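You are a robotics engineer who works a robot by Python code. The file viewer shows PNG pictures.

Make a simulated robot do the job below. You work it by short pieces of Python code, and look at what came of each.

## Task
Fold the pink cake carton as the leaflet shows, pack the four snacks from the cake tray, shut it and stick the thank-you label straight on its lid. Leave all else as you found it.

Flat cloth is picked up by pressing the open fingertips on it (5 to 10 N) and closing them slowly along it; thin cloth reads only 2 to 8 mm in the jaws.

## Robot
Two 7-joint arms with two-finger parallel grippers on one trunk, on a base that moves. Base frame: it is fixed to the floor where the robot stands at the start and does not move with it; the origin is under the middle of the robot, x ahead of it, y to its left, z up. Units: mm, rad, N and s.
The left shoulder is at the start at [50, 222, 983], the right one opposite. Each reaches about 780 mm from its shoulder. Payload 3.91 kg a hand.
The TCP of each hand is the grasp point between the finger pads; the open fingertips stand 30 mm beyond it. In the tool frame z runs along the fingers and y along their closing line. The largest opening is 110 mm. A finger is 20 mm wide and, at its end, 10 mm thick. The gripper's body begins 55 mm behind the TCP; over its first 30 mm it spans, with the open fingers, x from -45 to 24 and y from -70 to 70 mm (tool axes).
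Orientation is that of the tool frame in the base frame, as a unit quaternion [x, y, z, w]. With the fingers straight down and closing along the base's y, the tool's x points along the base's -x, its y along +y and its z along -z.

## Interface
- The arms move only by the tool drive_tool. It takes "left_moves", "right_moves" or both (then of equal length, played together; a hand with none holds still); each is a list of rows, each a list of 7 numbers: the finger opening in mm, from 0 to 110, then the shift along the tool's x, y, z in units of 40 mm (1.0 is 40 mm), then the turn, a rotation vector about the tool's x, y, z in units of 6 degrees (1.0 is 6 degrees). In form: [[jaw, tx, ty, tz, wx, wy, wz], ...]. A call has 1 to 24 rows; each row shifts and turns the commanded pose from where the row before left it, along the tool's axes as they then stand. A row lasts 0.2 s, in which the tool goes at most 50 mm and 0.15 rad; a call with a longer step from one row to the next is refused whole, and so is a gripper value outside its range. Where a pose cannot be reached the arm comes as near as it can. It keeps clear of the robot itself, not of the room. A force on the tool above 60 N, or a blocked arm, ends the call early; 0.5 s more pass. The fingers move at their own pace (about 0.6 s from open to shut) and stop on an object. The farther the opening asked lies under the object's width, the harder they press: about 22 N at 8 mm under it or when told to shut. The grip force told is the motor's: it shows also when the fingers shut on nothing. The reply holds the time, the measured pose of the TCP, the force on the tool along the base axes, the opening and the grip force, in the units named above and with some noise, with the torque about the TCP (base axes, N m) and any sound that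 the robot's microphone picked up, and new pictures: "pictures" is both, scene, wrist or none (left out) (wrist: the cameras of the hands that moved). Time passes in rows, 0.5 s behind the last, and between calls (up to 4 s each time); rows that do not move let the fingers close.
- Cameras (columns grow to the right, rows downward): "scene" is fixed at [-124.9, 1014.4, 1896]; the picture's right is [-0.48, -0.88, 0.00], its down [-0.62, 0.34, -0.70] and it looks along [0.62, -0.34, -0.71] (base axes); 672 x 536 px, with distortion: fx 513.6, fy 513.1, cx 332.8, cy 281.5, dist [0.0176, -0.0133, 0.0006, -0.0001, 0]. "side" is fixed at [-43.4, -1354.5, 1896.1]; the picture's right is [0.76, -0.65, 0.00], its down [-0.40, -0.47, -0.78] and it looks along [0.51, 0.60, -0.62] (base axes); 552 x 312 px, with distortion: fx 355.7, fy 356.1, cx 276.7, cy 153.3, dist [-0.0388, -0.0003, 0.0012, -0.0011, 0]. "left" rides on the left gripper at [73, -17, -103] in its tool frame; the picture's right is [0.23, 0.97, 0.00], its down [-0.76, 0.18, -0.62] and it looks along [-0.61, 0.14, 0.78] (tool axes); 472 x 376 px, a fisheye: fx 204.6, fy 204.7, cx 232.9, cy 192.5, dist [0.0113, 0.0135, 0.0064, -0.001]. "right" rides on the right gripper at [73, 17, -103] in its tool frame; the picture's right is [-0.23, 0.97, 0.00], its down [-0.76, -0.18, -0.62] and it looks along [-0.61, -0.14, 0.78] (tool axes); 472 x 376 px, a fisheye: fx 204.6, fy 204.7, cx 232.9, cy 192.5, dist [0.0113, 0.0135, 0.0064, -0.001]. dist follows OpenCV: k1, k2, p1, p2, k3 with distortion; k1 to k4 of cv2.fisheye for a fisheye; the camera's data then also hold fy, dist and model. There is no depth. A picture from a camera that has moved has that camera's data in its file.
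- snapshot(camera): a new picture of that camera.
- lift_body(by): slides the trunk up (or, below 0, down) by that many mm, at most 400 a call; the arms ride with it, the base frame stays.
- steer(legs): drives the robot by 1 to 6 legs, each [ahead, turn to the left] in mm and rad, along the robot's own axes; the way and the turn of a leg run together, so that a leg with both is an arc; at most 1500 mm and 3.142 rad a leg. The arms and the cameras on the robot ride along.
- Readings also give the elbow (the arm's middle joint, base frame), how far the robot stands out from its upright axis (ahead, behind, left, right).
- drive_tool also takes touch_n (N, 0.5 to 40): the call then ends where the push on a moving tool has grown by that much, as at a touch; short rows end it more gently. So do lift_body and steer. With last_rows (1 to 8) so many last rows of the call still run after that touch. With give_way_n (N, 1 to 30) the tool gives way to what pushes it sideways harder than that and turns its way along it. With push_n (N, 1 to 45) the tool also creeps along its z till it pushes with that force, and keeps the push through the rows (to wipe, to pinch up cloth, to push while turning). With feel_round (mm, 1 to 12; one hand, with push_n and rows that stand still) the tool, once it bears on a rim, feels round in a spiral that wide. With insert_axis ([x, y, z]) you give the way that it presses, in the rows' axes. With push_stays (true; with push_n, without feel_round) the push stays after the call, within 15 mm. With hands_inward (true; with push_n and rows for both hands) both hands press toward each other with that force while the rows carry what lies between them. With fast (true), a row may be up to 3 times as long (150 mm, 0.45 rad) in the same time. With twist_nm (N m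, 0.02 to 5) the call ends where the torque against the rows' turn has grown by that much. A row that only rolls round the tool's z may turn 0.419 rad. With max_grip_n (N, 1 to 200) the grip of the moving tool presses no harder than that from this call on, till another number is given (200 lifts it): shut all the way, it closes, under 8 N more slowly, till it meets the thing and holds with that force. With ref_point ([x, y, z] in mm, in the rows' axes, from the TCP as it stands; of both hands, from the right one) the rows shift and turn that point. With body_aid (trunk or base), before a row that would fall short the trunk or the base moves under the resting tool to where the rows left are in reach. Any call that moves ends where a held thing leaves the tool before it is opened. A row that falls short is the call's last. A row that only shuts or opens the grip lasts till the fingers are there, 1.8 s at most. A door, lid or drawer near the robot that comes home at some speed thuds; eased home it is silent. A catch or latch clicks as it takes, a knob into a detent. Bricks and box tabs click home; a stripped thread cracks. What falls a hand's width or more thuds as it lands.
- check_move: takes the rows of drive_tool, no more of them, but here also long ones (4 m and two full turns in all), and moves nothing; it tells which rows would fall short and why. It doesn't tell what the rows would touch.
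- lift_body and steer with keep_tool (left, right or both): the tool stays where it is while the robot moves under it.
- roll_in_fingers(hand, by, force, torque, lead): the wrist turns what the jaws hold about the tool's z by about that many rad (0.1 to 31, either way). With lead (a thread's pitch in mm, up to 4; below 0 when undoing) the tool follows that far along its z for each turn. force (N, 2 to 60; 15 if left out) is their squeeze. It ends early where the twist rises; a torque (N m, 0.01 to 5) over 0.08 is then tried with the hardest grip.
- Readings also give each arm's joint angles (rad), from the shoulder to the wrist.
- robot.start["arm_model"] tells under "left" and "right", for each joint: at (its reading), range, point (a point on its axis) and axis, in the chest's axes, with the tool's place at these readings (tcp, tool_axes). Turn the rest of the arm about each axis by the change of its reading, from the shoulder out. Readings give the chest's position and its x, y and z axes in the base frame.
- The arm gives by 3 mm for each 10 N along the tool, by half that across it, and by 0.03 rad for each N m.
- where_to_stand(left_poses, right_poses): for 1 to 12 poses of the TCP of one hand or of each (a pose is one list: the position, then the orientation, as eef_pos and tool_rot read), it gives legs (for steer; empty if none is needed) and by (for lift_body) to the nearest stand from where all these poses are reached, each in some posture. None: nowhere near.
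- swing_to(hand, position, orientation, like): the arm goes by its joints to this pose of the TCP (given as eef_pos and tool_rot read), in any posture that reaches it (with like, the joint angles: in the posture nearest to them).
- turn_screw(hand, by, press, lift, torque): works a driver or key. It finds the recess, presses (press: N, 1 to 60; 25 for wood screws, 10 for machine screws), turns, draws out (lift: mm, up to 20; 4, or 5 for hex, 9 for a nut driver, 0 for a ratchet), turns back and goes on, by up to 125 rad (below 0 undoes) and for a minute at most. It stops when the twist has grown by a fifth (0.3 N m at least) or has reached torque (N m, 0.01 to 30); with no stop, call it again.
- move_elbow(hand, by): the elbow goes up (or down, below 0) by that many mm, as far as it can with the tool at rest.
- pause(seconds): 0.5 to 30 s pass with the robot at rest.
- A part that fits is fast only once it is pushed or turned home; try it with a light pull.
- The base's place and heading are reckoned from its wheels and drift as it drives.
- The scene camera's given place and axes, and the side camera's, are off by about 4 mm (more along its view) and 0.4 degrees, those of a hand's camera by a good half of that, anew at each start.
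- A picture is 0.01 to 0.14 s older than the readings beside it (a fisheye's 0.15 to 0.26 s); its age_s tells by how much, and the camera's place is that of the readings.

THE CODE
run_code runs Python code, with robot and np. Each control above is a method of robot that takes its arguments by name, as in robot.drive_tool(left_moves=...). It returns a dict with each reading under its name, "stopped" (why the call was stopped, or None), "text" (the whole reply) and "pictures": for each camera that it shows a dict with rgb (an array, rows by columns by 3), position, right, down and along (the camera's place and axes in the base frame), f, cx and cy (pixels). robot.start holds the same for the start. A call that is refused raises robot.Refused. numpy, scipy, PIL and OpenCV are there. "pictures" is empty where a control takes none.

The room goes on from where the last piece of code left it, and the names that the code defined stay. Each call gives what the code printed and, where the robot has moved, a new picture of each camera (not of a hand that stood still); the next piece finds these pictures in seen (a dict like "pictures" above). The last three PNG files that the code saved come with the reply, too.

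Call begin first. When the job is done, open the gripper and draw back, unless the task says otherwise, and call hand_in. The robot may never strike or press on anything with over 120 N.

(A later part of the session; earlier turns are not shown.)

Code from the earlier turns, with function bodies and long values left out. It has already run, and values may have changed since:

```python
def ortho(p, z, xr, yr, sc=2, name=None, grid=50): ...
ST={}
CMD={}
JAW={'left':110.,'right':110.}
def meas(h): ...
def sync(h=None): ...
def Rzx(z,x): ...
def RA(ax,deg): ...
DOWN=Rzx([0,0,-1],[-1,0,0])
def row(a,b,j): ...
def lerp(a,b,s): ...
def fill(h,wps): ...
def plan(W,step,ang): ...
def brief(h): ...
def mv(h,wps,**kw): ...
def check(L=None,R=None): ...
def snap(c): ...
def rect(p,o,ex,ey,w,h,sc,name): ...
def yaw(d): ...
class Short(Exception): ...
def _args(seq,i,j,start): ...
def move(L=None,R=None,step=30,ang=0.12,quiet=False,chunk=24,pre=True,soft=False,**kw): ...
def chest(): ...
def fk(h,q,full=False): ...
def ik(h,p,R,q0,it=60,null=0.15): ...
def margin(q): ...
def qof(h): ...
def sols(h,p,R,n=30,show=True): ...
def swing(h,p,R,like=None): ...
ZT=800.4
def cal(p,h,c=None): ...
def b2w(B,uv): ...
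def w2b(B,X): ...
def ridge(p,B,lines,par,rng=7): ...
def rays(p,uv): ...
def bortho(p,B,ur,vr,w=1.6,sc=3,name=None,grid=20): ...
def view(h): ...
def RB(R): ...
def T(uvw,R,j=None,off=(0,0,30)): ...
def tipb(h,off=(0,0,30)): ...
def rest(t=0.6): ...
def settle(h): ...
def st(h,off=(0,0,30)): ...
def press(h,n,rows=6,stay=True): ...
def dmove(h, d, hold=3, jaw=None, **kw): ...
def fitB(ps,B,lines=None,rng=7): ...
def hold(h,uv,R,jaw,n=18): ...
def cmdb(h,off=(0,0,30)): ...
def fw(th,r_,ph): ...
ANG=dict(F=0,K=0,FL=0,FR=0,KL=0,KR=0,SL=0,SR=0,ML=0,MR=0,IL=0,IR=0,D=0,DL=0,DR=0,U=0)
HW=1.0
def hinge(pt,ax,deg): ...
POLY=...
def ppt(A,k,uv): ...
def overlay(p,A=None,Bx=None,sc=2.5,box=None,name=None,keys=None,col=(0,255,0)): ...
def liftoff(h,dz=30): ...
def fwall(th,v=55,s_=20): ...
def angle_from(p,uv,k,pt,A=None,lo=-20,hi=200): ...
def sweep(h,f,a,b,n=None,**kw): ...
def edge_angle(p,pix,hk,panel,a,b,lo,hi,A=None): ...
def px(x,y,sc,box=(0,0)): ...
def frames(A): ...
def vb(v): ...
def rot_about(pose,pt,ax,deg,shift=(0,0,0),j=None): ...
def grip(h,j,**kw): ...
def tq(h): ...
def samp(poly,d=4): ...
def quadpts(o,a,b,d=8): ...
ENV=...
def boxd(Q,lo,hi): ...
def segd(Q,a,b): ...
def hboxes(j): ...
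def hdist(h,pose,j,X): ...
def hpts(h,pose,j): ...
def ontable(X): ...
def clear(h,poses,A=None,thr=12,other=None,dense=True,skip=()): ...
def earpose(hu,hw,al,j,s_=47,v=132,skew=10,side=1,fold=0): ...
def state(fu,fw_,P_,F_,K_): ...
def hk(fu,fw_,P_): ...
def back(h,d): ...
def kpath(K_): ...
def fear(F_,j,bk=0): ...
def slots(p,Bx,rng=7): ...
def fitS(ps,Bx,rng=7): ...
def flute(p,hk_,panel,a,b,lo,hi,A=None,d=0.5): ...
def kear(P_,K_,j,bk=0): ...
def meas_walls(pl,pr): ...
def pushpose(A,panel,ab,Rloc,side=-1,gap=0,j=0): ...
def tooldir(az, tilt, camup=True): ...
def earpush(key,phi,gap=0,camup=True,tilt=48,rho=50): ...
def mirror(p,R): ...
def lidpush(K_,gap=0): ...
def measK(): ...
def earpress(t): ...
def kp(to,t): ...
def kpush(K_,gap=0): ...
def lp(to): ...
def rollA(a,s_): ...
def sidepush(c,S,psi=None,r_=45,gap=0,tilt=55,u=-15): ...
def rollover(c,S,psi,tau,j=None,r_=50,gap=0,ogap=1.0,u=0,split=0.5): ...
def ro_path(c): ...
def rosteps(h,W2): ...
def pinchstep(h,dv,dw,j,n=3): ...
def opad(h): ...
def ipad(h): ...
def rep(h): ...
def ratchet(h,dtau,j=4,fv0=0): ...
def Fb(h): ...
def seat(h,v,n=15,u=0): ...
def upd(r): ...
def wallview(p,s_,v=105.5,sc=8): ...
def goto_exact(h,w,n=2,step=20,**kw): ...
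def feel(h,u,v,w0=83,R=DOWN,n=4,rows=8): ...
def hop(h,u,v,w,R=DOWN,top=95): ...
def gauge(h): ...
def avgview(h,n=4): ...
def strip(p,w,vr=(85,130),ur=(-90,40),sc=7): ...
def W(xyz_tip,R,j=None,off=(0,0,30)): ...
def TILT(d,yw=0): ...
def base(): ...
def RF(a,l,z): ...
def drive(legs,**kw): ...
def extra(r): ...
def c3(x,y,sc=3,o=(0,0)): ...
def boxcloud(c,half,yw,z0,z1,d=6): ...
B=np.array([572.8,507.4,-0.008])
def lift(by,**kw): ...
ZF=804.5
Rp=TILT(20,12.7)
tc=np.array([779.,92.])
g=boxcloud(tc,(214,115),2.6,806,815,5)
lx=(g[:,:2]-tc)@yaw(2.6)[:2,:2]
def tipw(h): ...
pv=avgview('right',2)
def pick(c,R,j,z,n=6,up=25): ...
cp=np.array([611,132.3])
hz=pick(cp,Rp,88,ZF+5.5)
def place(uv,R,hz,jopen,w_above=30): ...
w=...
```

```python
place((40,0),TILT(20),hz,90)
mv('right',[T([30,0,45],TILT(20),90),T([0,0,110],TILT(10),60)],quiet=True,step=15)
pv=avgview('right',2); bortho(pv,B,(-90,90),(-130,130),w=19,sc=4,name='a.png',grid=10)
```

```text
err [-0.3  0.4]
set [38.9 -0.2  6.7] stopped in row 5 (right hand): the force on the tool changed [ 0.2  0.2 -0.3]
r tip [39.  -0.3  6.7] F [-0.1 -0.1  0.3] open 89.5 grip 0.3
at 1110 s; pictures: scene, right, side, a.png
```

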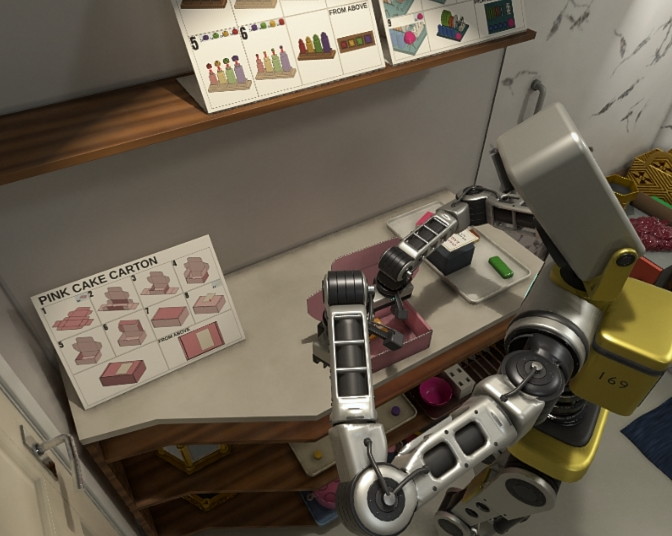

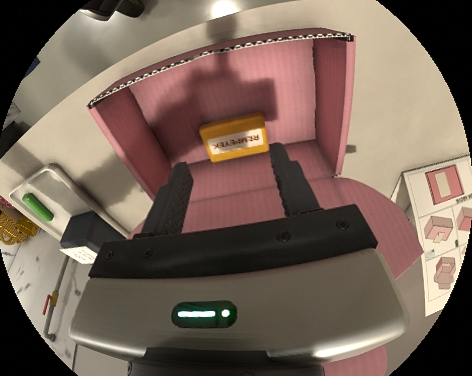

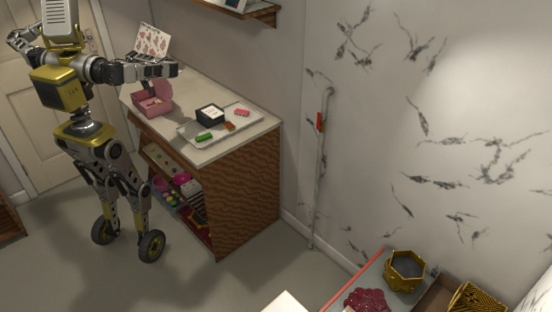

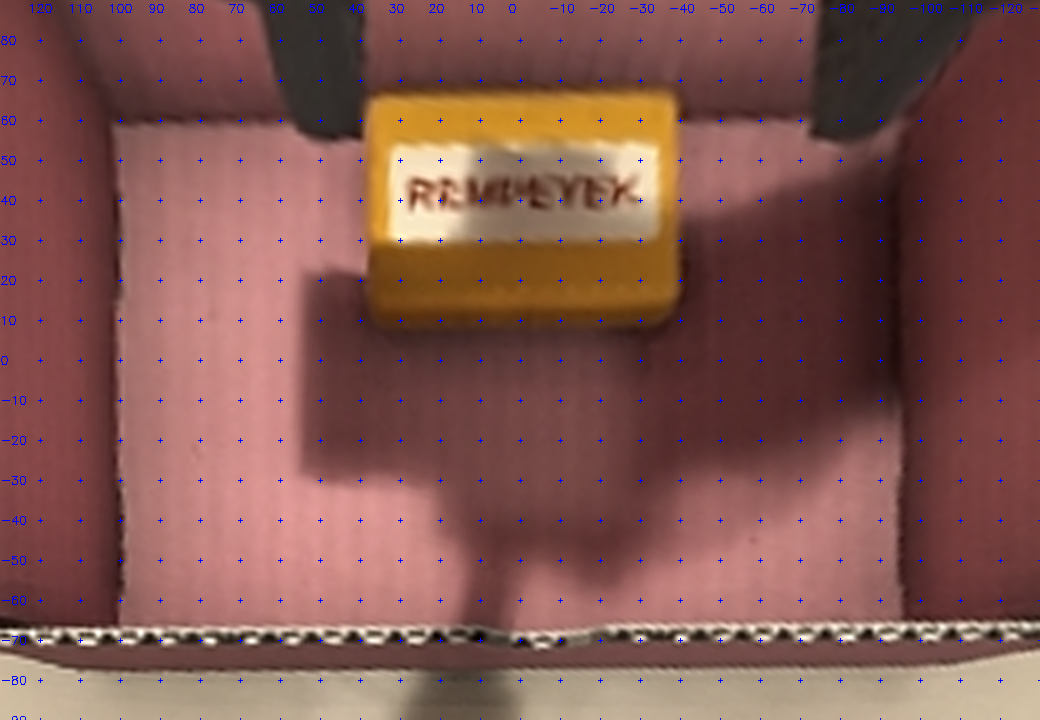

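```python
Rg=TILT(0,-6.3); cg=np.array([637,29.5])
w=[T([0,-150,110],DOWN,52),W([625,200,ZT+100],DOWN,52),W([*cg,ZT+55],Rg,52)]
clear('right',w+[W([*cg,ZF+3],Rg,52)],other=True); mv('right',w,quiet=True); goto_exact('right',w[-1])
print(tipw('right'),qof('right').round(2).tolist())
pv=avgview('right',2); ortho(pv,ZT+19,(570,700),(-30,90),sc=6,grid=10,name='a.png')
```

```text
right clear: f+-table 7.1 @3 | f--table 7.1 @3
[636.9  29.2 854.9] [0.93, 1.75, -1.57, 1.95, -1.71, 0.95, -2.29]
at 1117 s; pictures: scene, right, side, a.png
```

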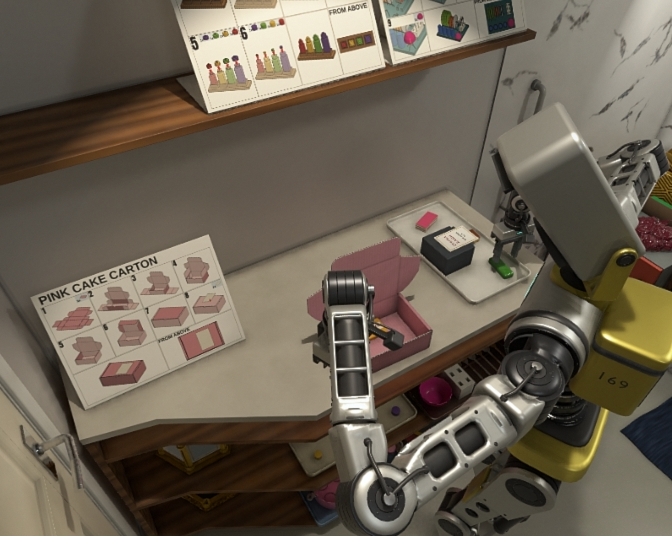

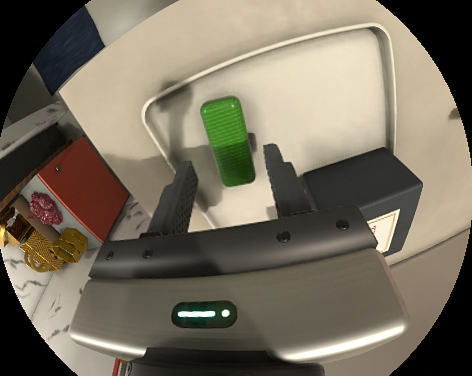

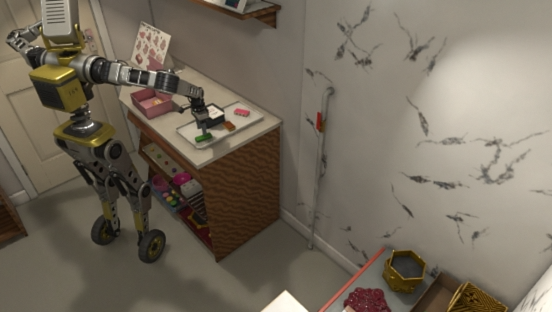

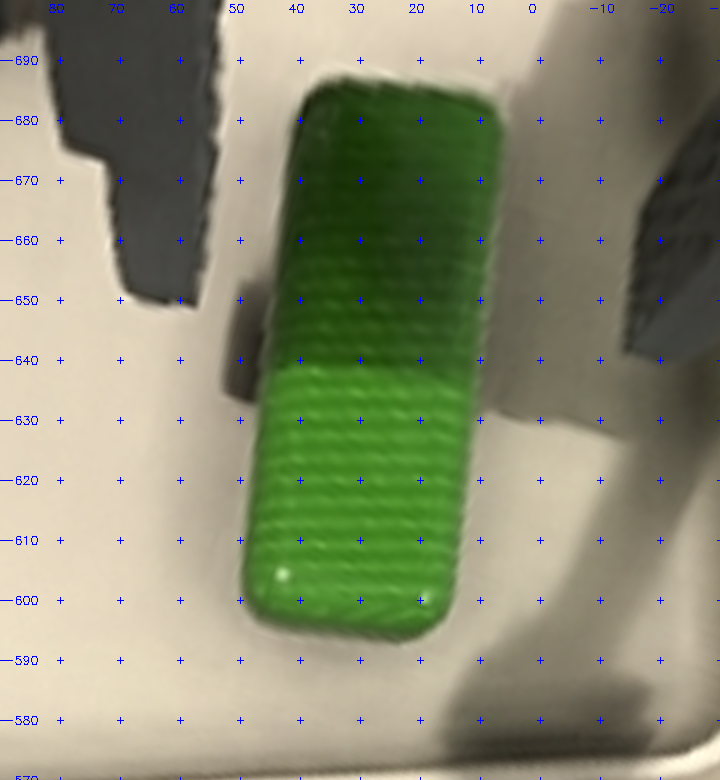

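```python
cg=np.array([628,29.2])
hz=pick(cg,Rg,50,ZF+3)
w=[W([*cg,ZT+60],Rg,0),W([610,200,ZT+105],DOWN,0),T([-3,-150,110],DOWN,0),T([-3,-63,110],DOWN,0),T([-3,-63,35],DOWN,0)]
JAW['right']=35;clear('right',[(a,b,35) for a,b,_ in w]+[T([-3,-63,6],DOWN,44)],other=True);JAW['right']=0
mv('right',w,quiet=True,step=15,ang=0.08)
print(ST['right_opening'],tipb('right'),qof('right').round(2).tolist())
```

```text
down [628.8  29.8 808.2] None [0.2, -0.3, -0.7]
grip [628.9  28.  808.4] None 35.6 5.6
up [627.1  27.6 831.9] 35.6 5.9
right clear: f--KR 11.0 @5 | f--FR 11.0 @5 | f--MR 8.0 @5 | f--IR 8.0 @5 | f+-base 5.0 @5 | f--base 5.0 @5 | f+-table 6.0 @5 | f--table 6.0 @5
35.6 [ -5.6 -63.8  35.7] [1.09, 0.52, -1.54, 1.77, -2.03, 1.45, -1.37]
at 1136 s; pictures: scene, right, side
```

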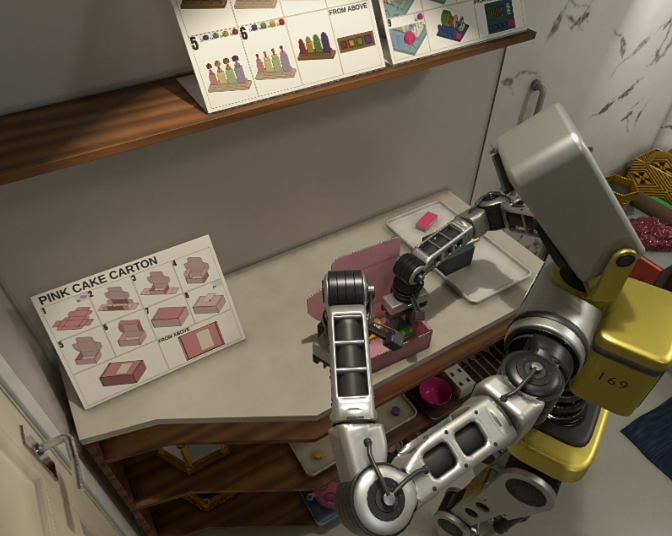

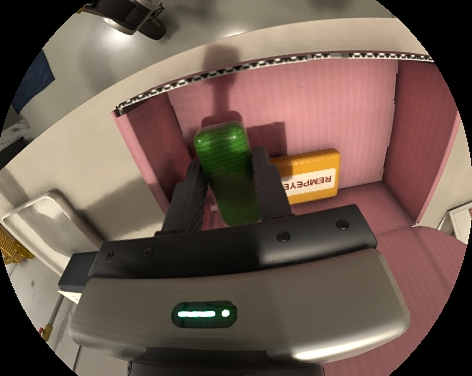

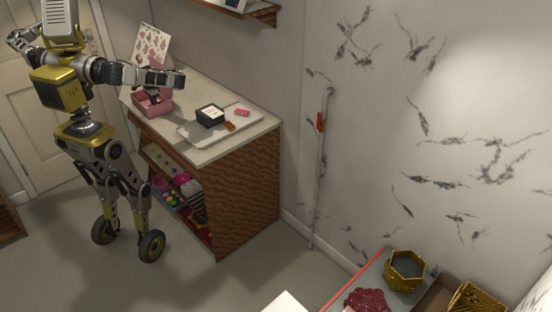

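```python
place((-2,-63),DOWN,hz,44)
mv('right',[T([-2,-63,45],DOWN,44),T([0,-30,115],DOWN,56)],quiet=True,step=15)
pv=avgview('right',2); bortho(pv,B,(-90,90),(-130,130),w=19,sc=4,name='a.png',grid=10)
Rk=TILT(20,-64.7); ck=np.array([930.7,95])-12*np.array([np.cos(np.radians(-64.7)),np.sin(np.radians(-64.7))])
mv('right',[T([-10,-170,130],DOWN,56),W([640,230,ZT+140],DOWN,56)],quiet=True)
lift(-150,keep_tool='right') if False else None
print(tipb('left'))
w=[W([800,200,ZT+140],TILT(10,-35),56),W([*ck,ZT+120],Rk,56),W([*ck,ZT+50],Rk,56)]
clear('right',w+[W([*ck,ZF+5.5],Rk,56)],other=True)
print(check(None,w+[W([*ck,ZF+5.5],Rk,56)]))
```

```text
err [0.5 1.4]
set [ -3.4 -64.    5.9] stopped in row 7 (right hand): the force on the tool changed [-0.2  0.5 -0.9]
r tip [ -3.4 -64.    5.9] F [ 0.4  0.3 -0.1] open 43.7 grip 0.0
[-244.7  242.5  327. ]
right clear: f+-table 6.2 @3 | f--table 6.2 @3
right hand would fall short: row 4 (row 4: the arm is stretched; short by 28.0 mm and 0.0 rad; the last pose is in reach with the trunk moved by -50.0 mm; with body_aid the robot looks for a place from which the rows are in reach)
{'stopped': None, 'text': 'right hand would fall short: row 4 (row 4: the arm is stretched; short by 28.0 mm and 0.0 rad; the last pose is in reach with the trunk moved by -50.0 mm; with body_aid the robot looks for a place from which the rows are in reach)', 'right hand would fall short': 'row 4 (row 4: the arm is stretched; short by 28.0 mm and 0.0 rad; the last pose is in reach with the trunk moved by -50.0 mm; with body_aid the robot looks for a place from which the rows are in reach)', 'pictures': {}}
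at 1149 s; pictures: scene, right, side, a.png
```

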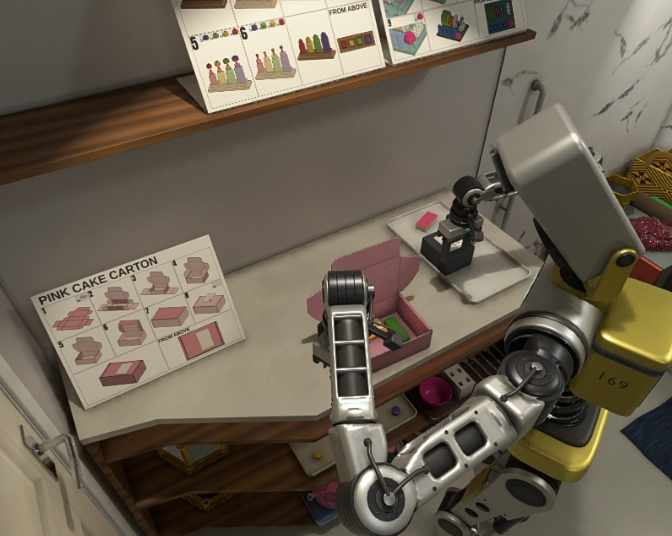

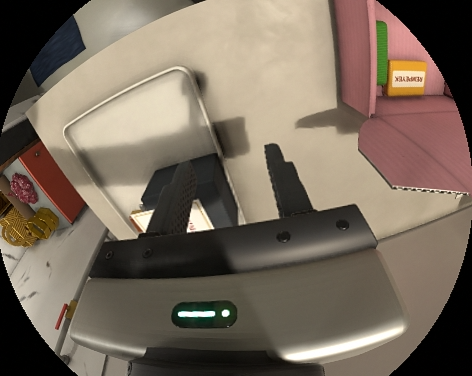

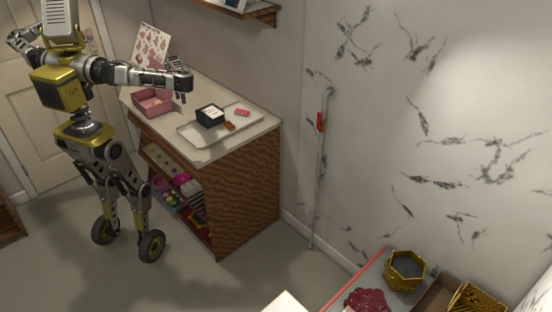

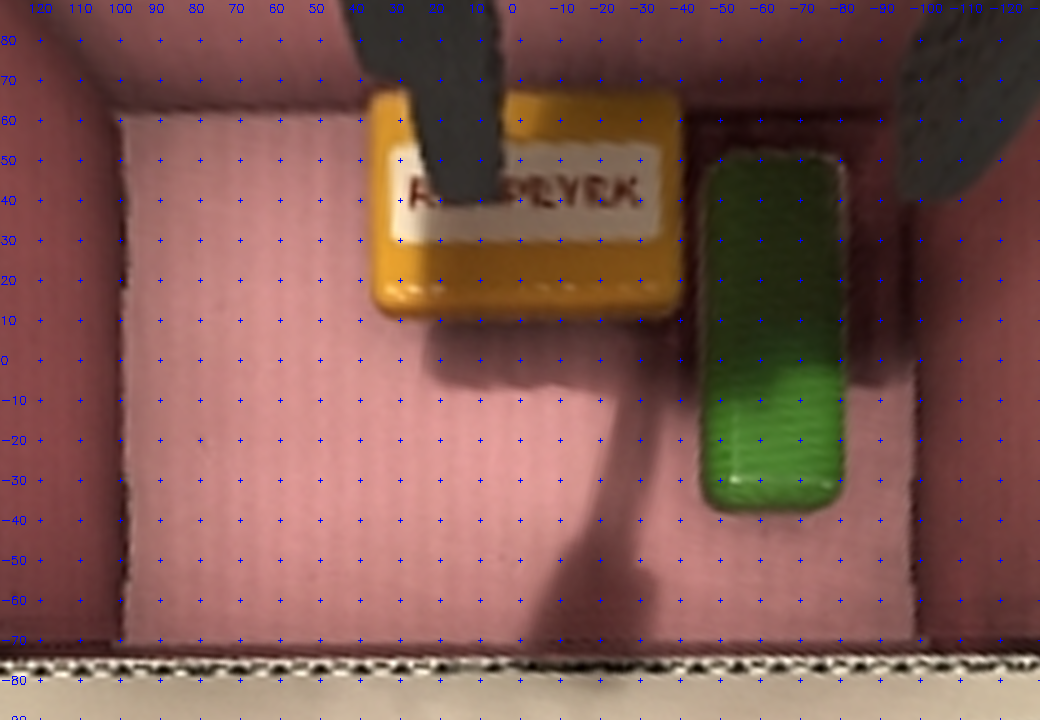

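```python
lift(-160,keep_tool='right')
Rk=TILT(16,-64.7)
w=[W([800,200,ZT+140],TILT(10,-35),56),W([*ck,ZT+110],Rk,56),W([*ck,ZT+50],Rk,56)]
clear('right',w+[W([*ck,ZF+5],Rk,56)],other=True)
check(None,w+[W([*ck,ZF+5],Rk,56)])
mv('right',w,quiet=True); goto_exact('right',w[-1])
print(tipw('right'),qof('right').round(2).tolist(),ST['right_elbow'])
pv=avgview('right',2); ortho(pv,ZT+22,(870,990),(30,160),sc=6,grid=10,name='a.png')
```

```text
[] None [183.6, 331.8, 1065.8]
right clear: f+-table 6.3 @3 | f--table 6.3 @3
every row is in reach
[924.8 105.  849.8] [1.46, 0.84, -1.31, 0.72, -2.04, 1.6, -1.66] [622.1, 76.6, 1045.9]
at 1159 s; pictures: scene, right, left, side, a.png
```

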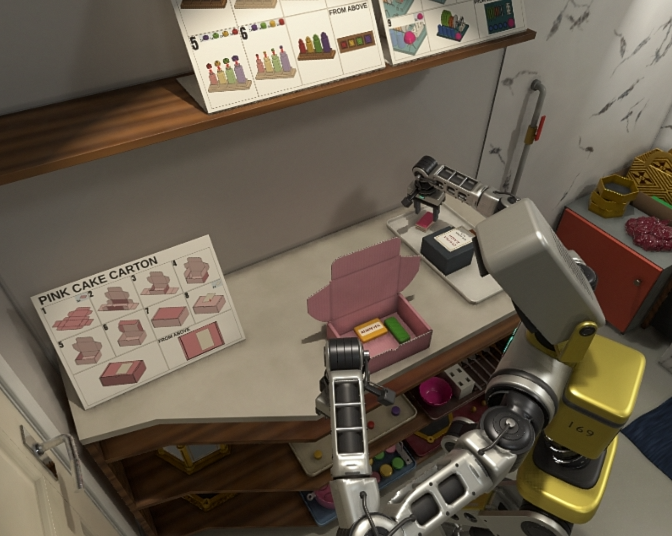

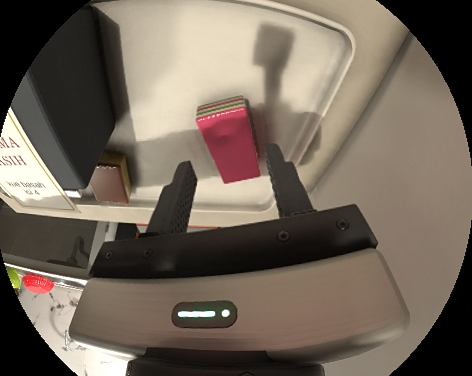

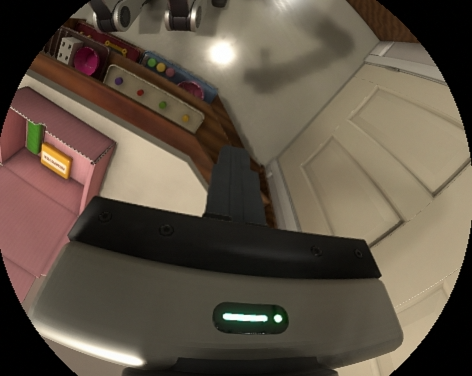

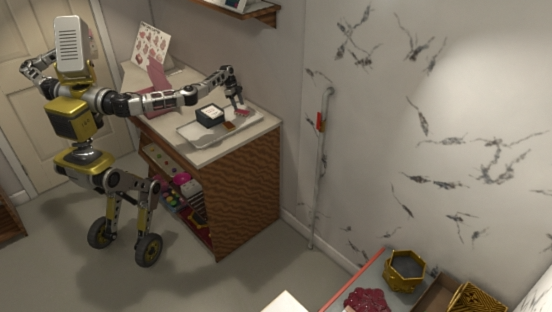

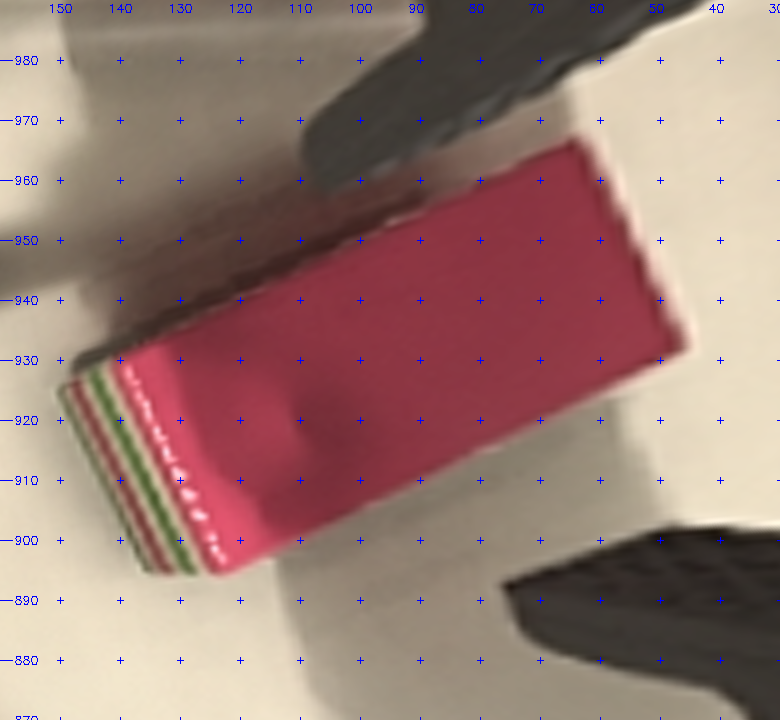

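```python
hz=pick(ck,Rk,54,ZF+5.5)
w=[W([*ck,ZT+125],Rk,0),W([780,250,ZT+135],TILT(16,-35),0),W([600,280,ZT+125],TILT(16),0),T([-10,-150,112],TILT(16),0),T([-4,63,112],TILT(16),0),T([-4,63,35],TILT(16),0)]
JAW['right']=39;clear('right',[(a,b,39) for a,b,_ in w]+[T([-4,63,8],TILT(16),47)],other=True);JAW['right']=0
mv('right',w,quiet=True,step=15,ang=0.08)
print(ST['right_opening'],tipb('right'),qof('right').round(2).tolist())
```

```text
down [926.  106.6 811.5] None [0.5, 0.5, 0.1]
grip [926.3 106.7 811.4] None 39.4 6.2
up [926.2 105.5 835.4] 39.4 5.8
right clear: f+-ML 6.5 @6 | f+-IL 6.5 @6 | f+-FL 9.5 @6 | f+-base 4.3 @6 | f--base 4.3 @6 | body-FL 11.4 @6 | body-SL 8.1 @6 | body-ML 8.1 @6 | body-IL 8.1 @6 | f+-table 5.2 @6 | f--table 5.2 @6
39.4 [-1.7 65.2 35.2] [1.59, 0.08, -1.66, 1.53, -1.8, 1.59, -1.18]
at 1183 s; pictures: scene, right, side
```

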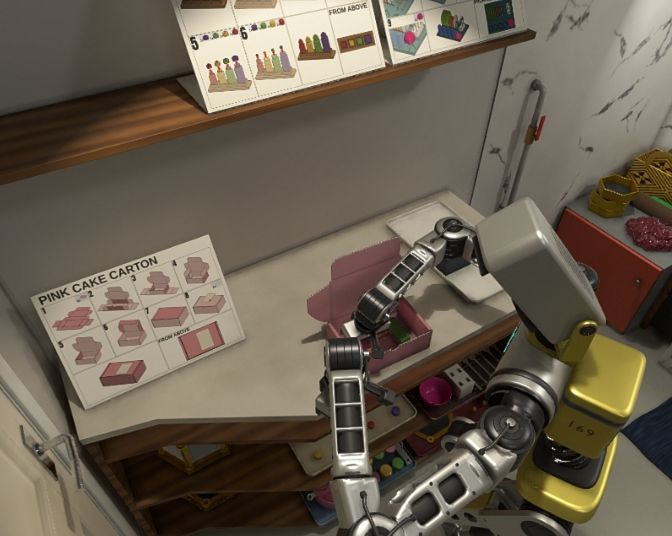

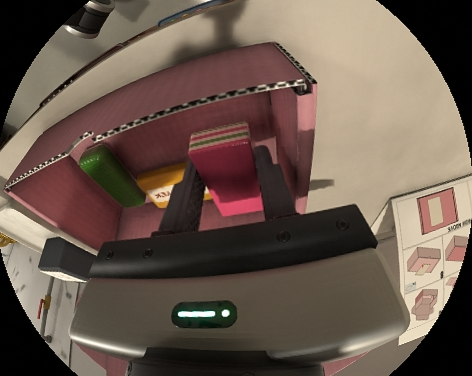

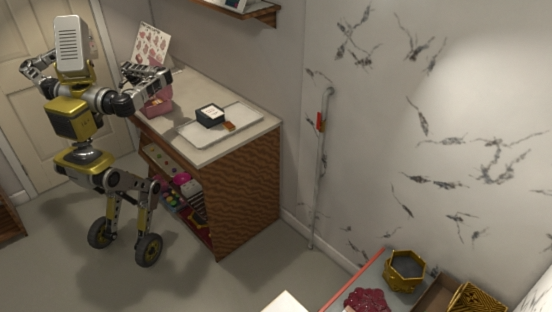

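```python
place((-3,63),TILT(16),hz,47)
mv('right',[T([-6,63,45],TILT(16),47),T([-5,30,115],TILT(8),60)],quiet=True,step=15)
pv=avgview('right',2); bortho(pv,B,(-90,90),(-130,130),w=19,sc=4,name='a.png',grid=10)
Rb=TILT(0,-92.7); cb=np.array([798.4,27])
w=[T([-10,-170,130],DOWN,60),W([660,200,ZT+140],TILT(0,-40),60),W([798,10,ZT+130],Rb,60),W([*cb,ZT+55],Rb,60)]
clear('right',w+[W([*cb,ZF+3],Rb,60)],other=True,thr=20)
mv('right',w,quiet=True); goto_exact('right',w[-1])
print(tipw('right'),qof('right').round(2).tolist(),ST['right_elbow'])
pv=avgview('right',2); ortho(pv,ZT+22,(740,860),(-40,90),sc=6,grid=10,name='b.png')
```

```text
err [-1.6 -0.6]
set [-4.4 62.2  9.9] stopped in row 9 (right hand): the force on the tool changed [-0.1 -0.2  0.1]
r tip [-4.4 62.2  9.9] F [ 0. -0.  0.] open 46.6 grip 0.1
right clear: f+-table 7.1 @4 | f--table 7.1 @4 | body-label 13.3 @4
[797.1  27.9 856.8] [1.38, 1.44, -1.34, 1.35, -1.6, 1.6, -1.11] [525.7, -68.3, 1064.6]
at 1203 s; pictures: scene, right, side, a.png, b.png
```

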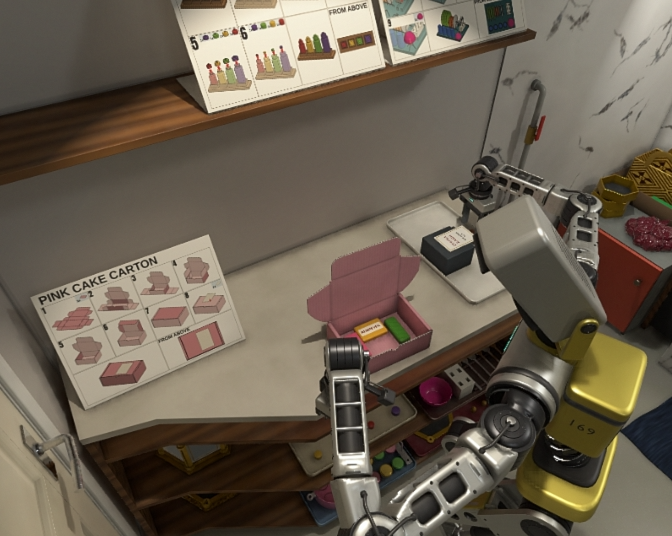

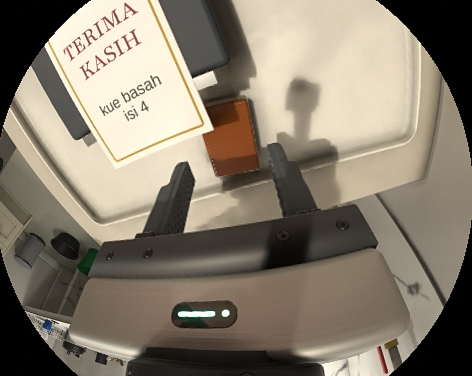

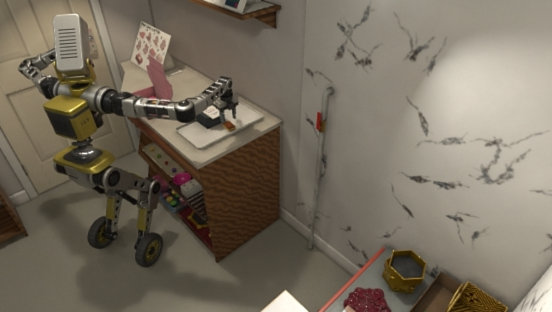

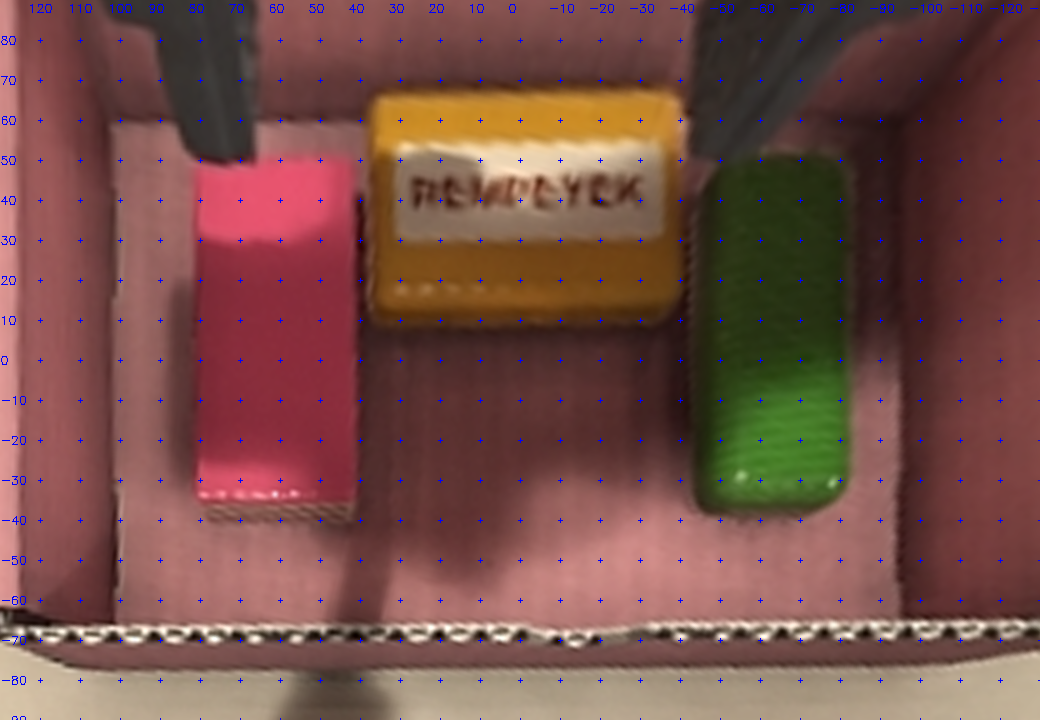

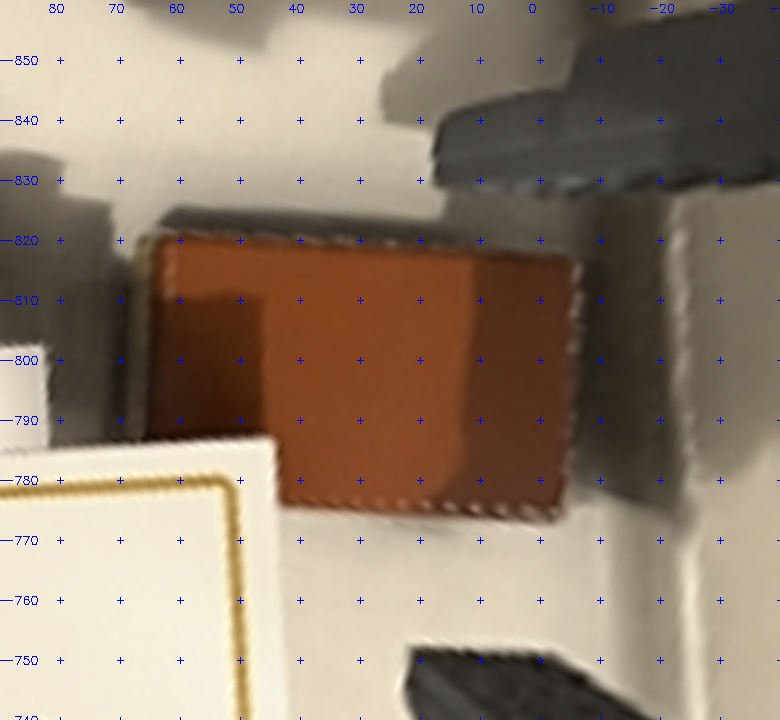

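```python
cb=np.array([797.5,28])
hz=pick(cb,Rb,58,ZF+3.5,up=20)
Rq=TILT(0,-90)
w=[W([cb[0],8,ZF+30],Rb,0),W([cb[0],8,ZT+125],Rb,0),W([660,150,ZT+130],Rq,0),T([-22,-170,112],Rq,0),T([-22,-3,112],Rq,0),T([-22,-3,35],Rq,0)]
JAW['right']=44;clear('right',[(a,b,44) for a,b,_ in w]+[T([-22,-3,7],Rq,50)],other=True);JAW['right']=0
mv('right',w,quiet=True,step=15,ang=0.08)
print(ST['right_opening'],tipb('right'),qof('right').round(2).tolist())
```

```text
down [798.4  27.4 808.6] None [0.5, 0.9, -0.1]
grip [798.4  27.3 808.6] None 44.7 6.1
up [797.9  27.4 828.8] 44.7 5.5
right clear: f+-base 6.0 @6 | f--base 6.0 @6 | f+-table 7.0 @6 | f--table 7.0 @6
44.7 [-22.1  -3.6  34.2] [1.48, 0.34, -1.52, 1.75, -1.65, 1.61, 0.34]
at 1226 s; pictures: scene, right, side
```

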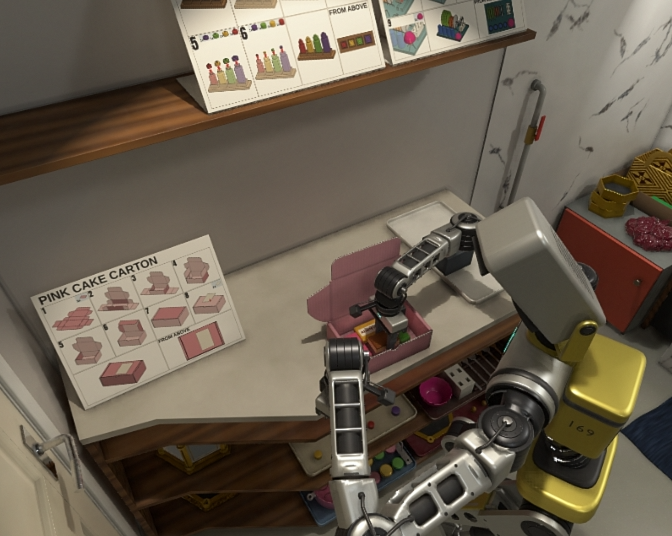

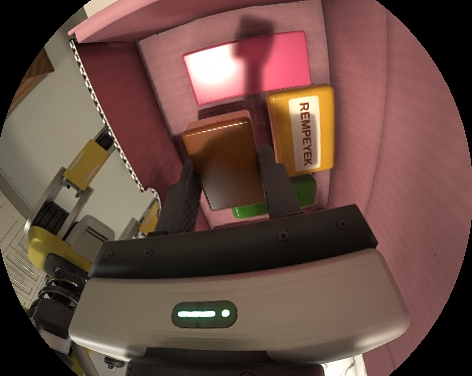

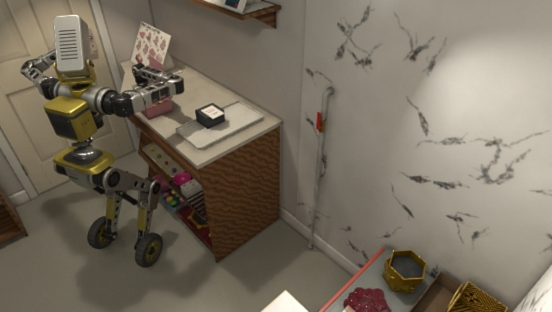

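```python
place((-23,-3),Rq,hz,51)
mv('right',[T([-24,-3,45],Rq,51),T([-24,-3,115],Rq,51),T([-5,-17,115],DOWN,110)],quiet=True,step=15,max_grip_n=200)
pv=avgview('right',2); bortho(pv,B,(-90,90),(-130,130),w=19,sc=4,name='a.png',grid=10)
# leaflet once more
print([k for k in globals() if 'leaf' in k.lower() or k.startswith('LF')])
import os; print([f for f in os.listdir('.') if f.endswith('.png')])
```

```text
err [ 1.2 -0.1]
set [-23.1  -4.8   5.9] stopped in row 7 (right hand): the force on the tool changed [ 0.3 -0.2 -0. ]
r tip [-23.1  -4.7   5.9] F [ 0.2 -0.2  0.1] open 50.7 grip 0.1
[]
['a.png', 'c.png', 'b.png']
at 1240 s; pictures: scene, right, side, a.png
```

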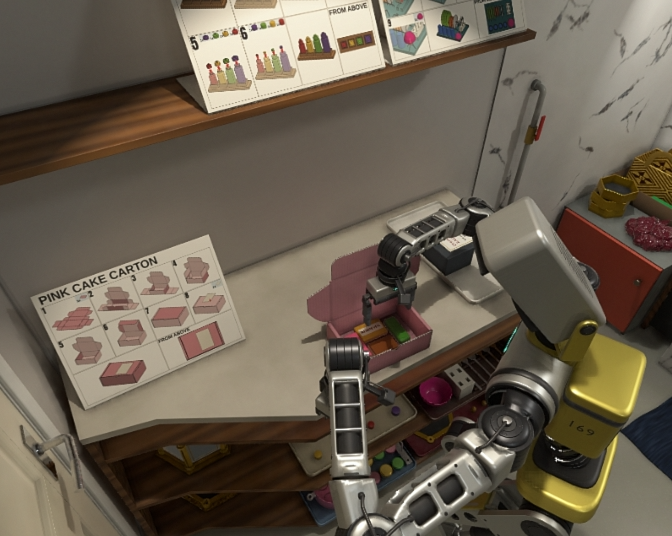

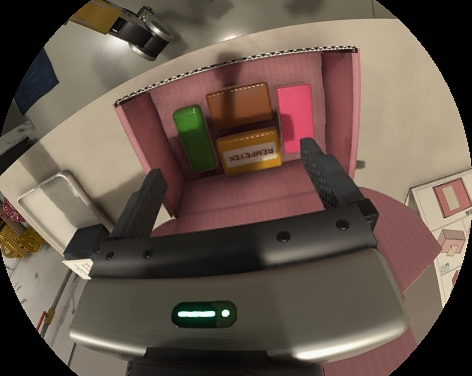

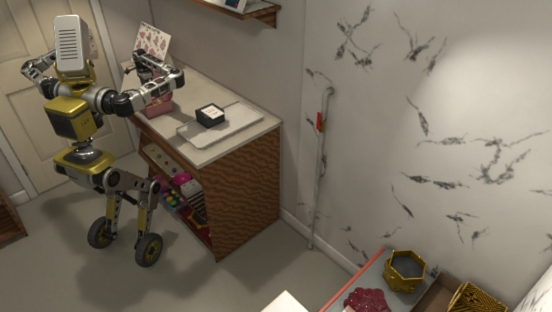

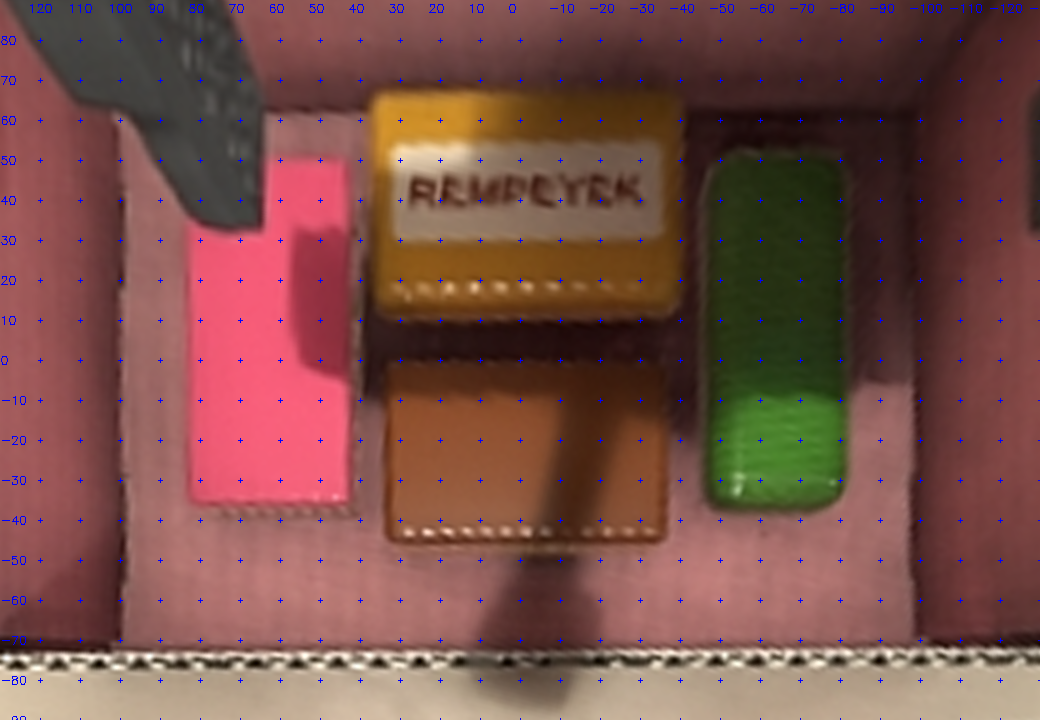

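```python
mv('right',[T([-10,-150,140],DOWN,60),T([-10,-300,170],DOWN,60)],quiet=True)
lift(50)
drive([[0,-0.44]],keep_tool='right')
print(base().tolist(),tipb('left'),tipb('right'))
print({k:np.array(POLY[k]).round(1).tolist() for k in ('D','DL','U','F','FL')}, HW)
```

```text
[] None [183.9, 330.6, 1123.0]
[] None [185.3 330.2   0.1] [412.0, 293.0, 569.0, 474.0]
[185.3, 330.2, 0.064] [-80.1 143.  217.1] [ -11.2 -298.8  219.7]
{'D': [[147, -102], [147, 102], [292, 102], [292, -102]], 'DL': [[149, 102], [152, 114], [159, 127], [172, 141], [190, 154], [212, 166], [266, 166], [287, 102]], 'U': [[292, -98], [292, 98], [345, 95], [358, 82], [358, -82], [345, -95]], 'F': [[-74.0, -110.0], [-74.0, 110.0], [-146.5, 110.0], [-146.5, 10.0], [-139.0, 7.0], [-136.0, 0.0], [-139.0, -7.0], [-146.5, -10.0], [-146.5, -110.0]], 'FL': [[-77.5, 110.0], [-77.5, 176.0], [-81.0, 180.0], [-130.0, 180.0], [-143.0, 153.0], [-145.0, 110.0]]} 1.0
at 1249 s; pictures: scene, right, left, side
```

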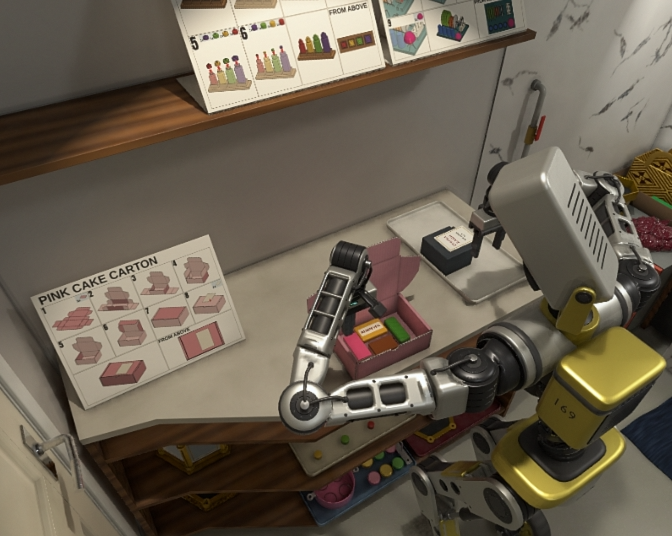

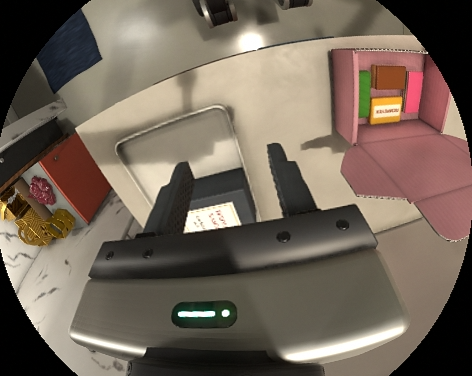

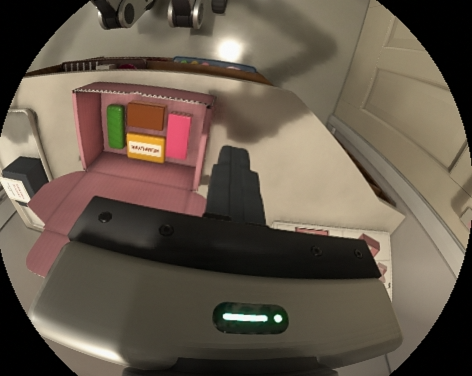

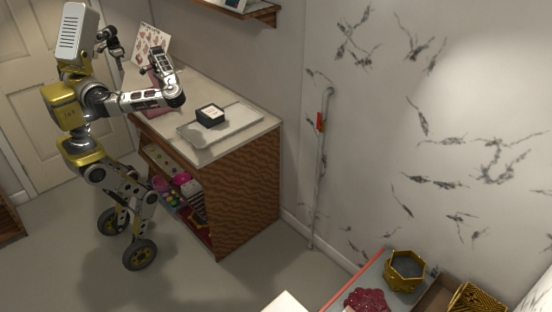

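```python
ANG.update(F=87.5,K=88.7,D=0)
def forkD(c,psi,j=6,beta=35,back=0,a=240,b=124,A=None,dn=0):
    s_=1 if c=='L' else -1
    A=dict(A or ANG);A['D'+c]=psi;M=frames(A)['D'+c][:3,:3]
    be=np.radians(beta);z=M@np.array([-np.sin(be),-s_*np.cos(be),0]);x=M@np.array([np.cos(be),-s_*np.sin(be),0])
    return T(ppt(A,'D'+c,(a,s_*b))-z*back+M[:,2]*dn,Rzx(z,x),j)
def AA(**k): A=dict(ANG);A.update(k);return A
def simq(h,ws,q=None,n=4):
    q=qof(h) if q is None else q;prev=CMD[h]+(0,)
    for b in ws:
        for k in range(1,n+1):
            p_,R_=lerp(prev,b,k/n)[:2]; q,e=ik(h,p_,R_,q,25,0.1)
        prev=b; print(np.array2string(q,precision=2),'e%.3f'%e,'elbow',fk(h,q,True)[2][3].round(0))
for h,c in (('left','L'),('right','R')):
    ws=[forkD(c,0,30,back=80),forkD(c,0)]+[forkD(c,p) for p in (30,60,90,110,126)]
    check(**{h[0].upper():ws}); simq(h,ws)
    clear(h,ws[1:],[AA(**{'D'+c:p}) for p in (0,30,60,90,110,126)],thr=25,skip=('D'+c,))
```

```text
every row is in reach
[ 1.56  1.02 -1.5   0.93 -0.65  1.75 -1.61] e0.000 elbow [ 376.  812. 1126.]
[ 1.43  1.05 -1.45  1.2  -0.67  1.5  -1.53] e0.000 elbow [ 367.  816. 1104.]
[ 1.28  1.38 -1.34  1.75 -0.84  0.92 -1.04] e0.000 elbow [ 274.  851. 1109.]
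[ 1.2   1.53 -1.3   2.19 -1.73  0.56  0.12] e0.000 elbow [ 231.  856. 1120.]
[ 1.08  1.32 -1.17  2.44 -2.55  1.16  1.19] e0.000 elbow [ 286.  846. 1089.]
[ 1.37  1.03 -1.47  2.41 -2.64  1.65  1.59] e0.000 elbow [ 369.  814. 1093.]
[ 1.81  0.76 -1.94  2.29 -2.39  1.78  2.07] e0.000 elbow [ 431.  763. 1173.]
left clear: f+-D 5.6 @5 | f--D 15.0 @5
every row is in reach
[ 1.47  0.87 -1.39  1.76 -0.98  0.93 -0.78] e0.000 elbow [ 470.  -85. 1108.]
[ 1.35  0.68 -1.38  1.72 -1.17  0.83 -0.67] e0.000 elbow [ 498.  -42. 1076.]
[ 1.36  0.72 -1.44  2.11 -2.16  0.78  0.59] e0.000 elbow [ 492.  -52. 1079.]
[ 1.44  0.45 -1.56  2.21 -2.61  1.38  1.39] e0.000 elbow [ 530.   21. 1089.]
[ 1.89 -0.01 -1.9   1.98 -2.23  1.61  2.14] e0.000 elbow [ 532.  154. 1213.]
[ 1.96 -0.24 -1.96  1.68 -1.93  1.7   2.32] e0.000 elbow [ 508.  222. 1227.]
[ 1.93 -0.39 -1.98  1.38 -1.77  1.81  2.36] e0.000 elbow [ 495.  260. 1212.]
right clear: f+-D 15.0 @5 | f--D 5.6 @5
at 1249 s; pictures: scene, side
```

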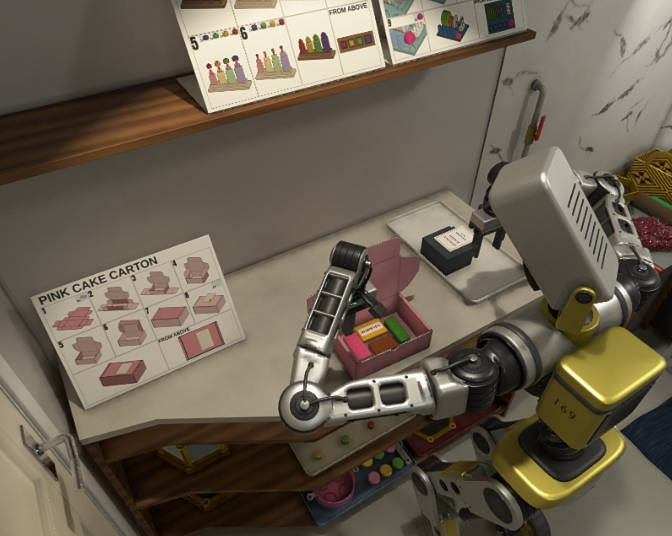

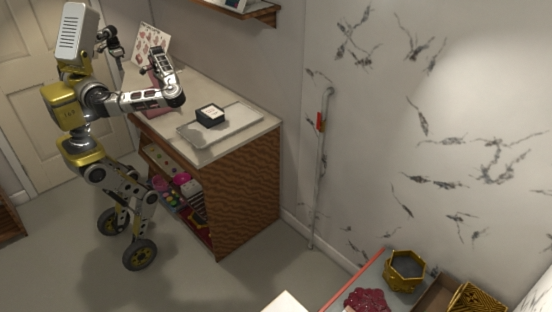

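```python
wl=[T([-40,260,200],tooldir(-90,25,True) if False else RA([1,0,0],-20)@yaw(45)@DOWN,30),forkD('L',0,30,back=85)]
wr=[T([-10,-270,200],RA([1,0,0],20)@yaw(-45)@DOWN,30),forkD('R',0,30,back=85)]
clear('left',wl,thr=25);clear('right',wr,thr=25);check(wl,wr)
move(L=wl,R=wr,quiet=True)
pl=avgview('left',2);pr=avgview('right',2)
overlay(pl,sc=3,box=(0,0,472,260),name='a.png',keys=['D','DL','DR','U','F','K','ML','MR']);overlay(pr,sc=3,box=(0,0,472,260),name='b.png',keys=['D','DL','DR','U','F','K','ML','MR'])
print(qof('left').round(2).tolist(),qof('right').round(2).tolist())
```

```text
left clear: ok
right clear: ok
every row is in reach
[1.32, 0.97, -1.0, 0.9, -0.93, 1.87, -1.52] [1.33, 0.85, -1.22, 1.76, -1.08, 1.01, -0.74]
at 1253 s; pictures: scene, right, left, side, a.png, b.png
```

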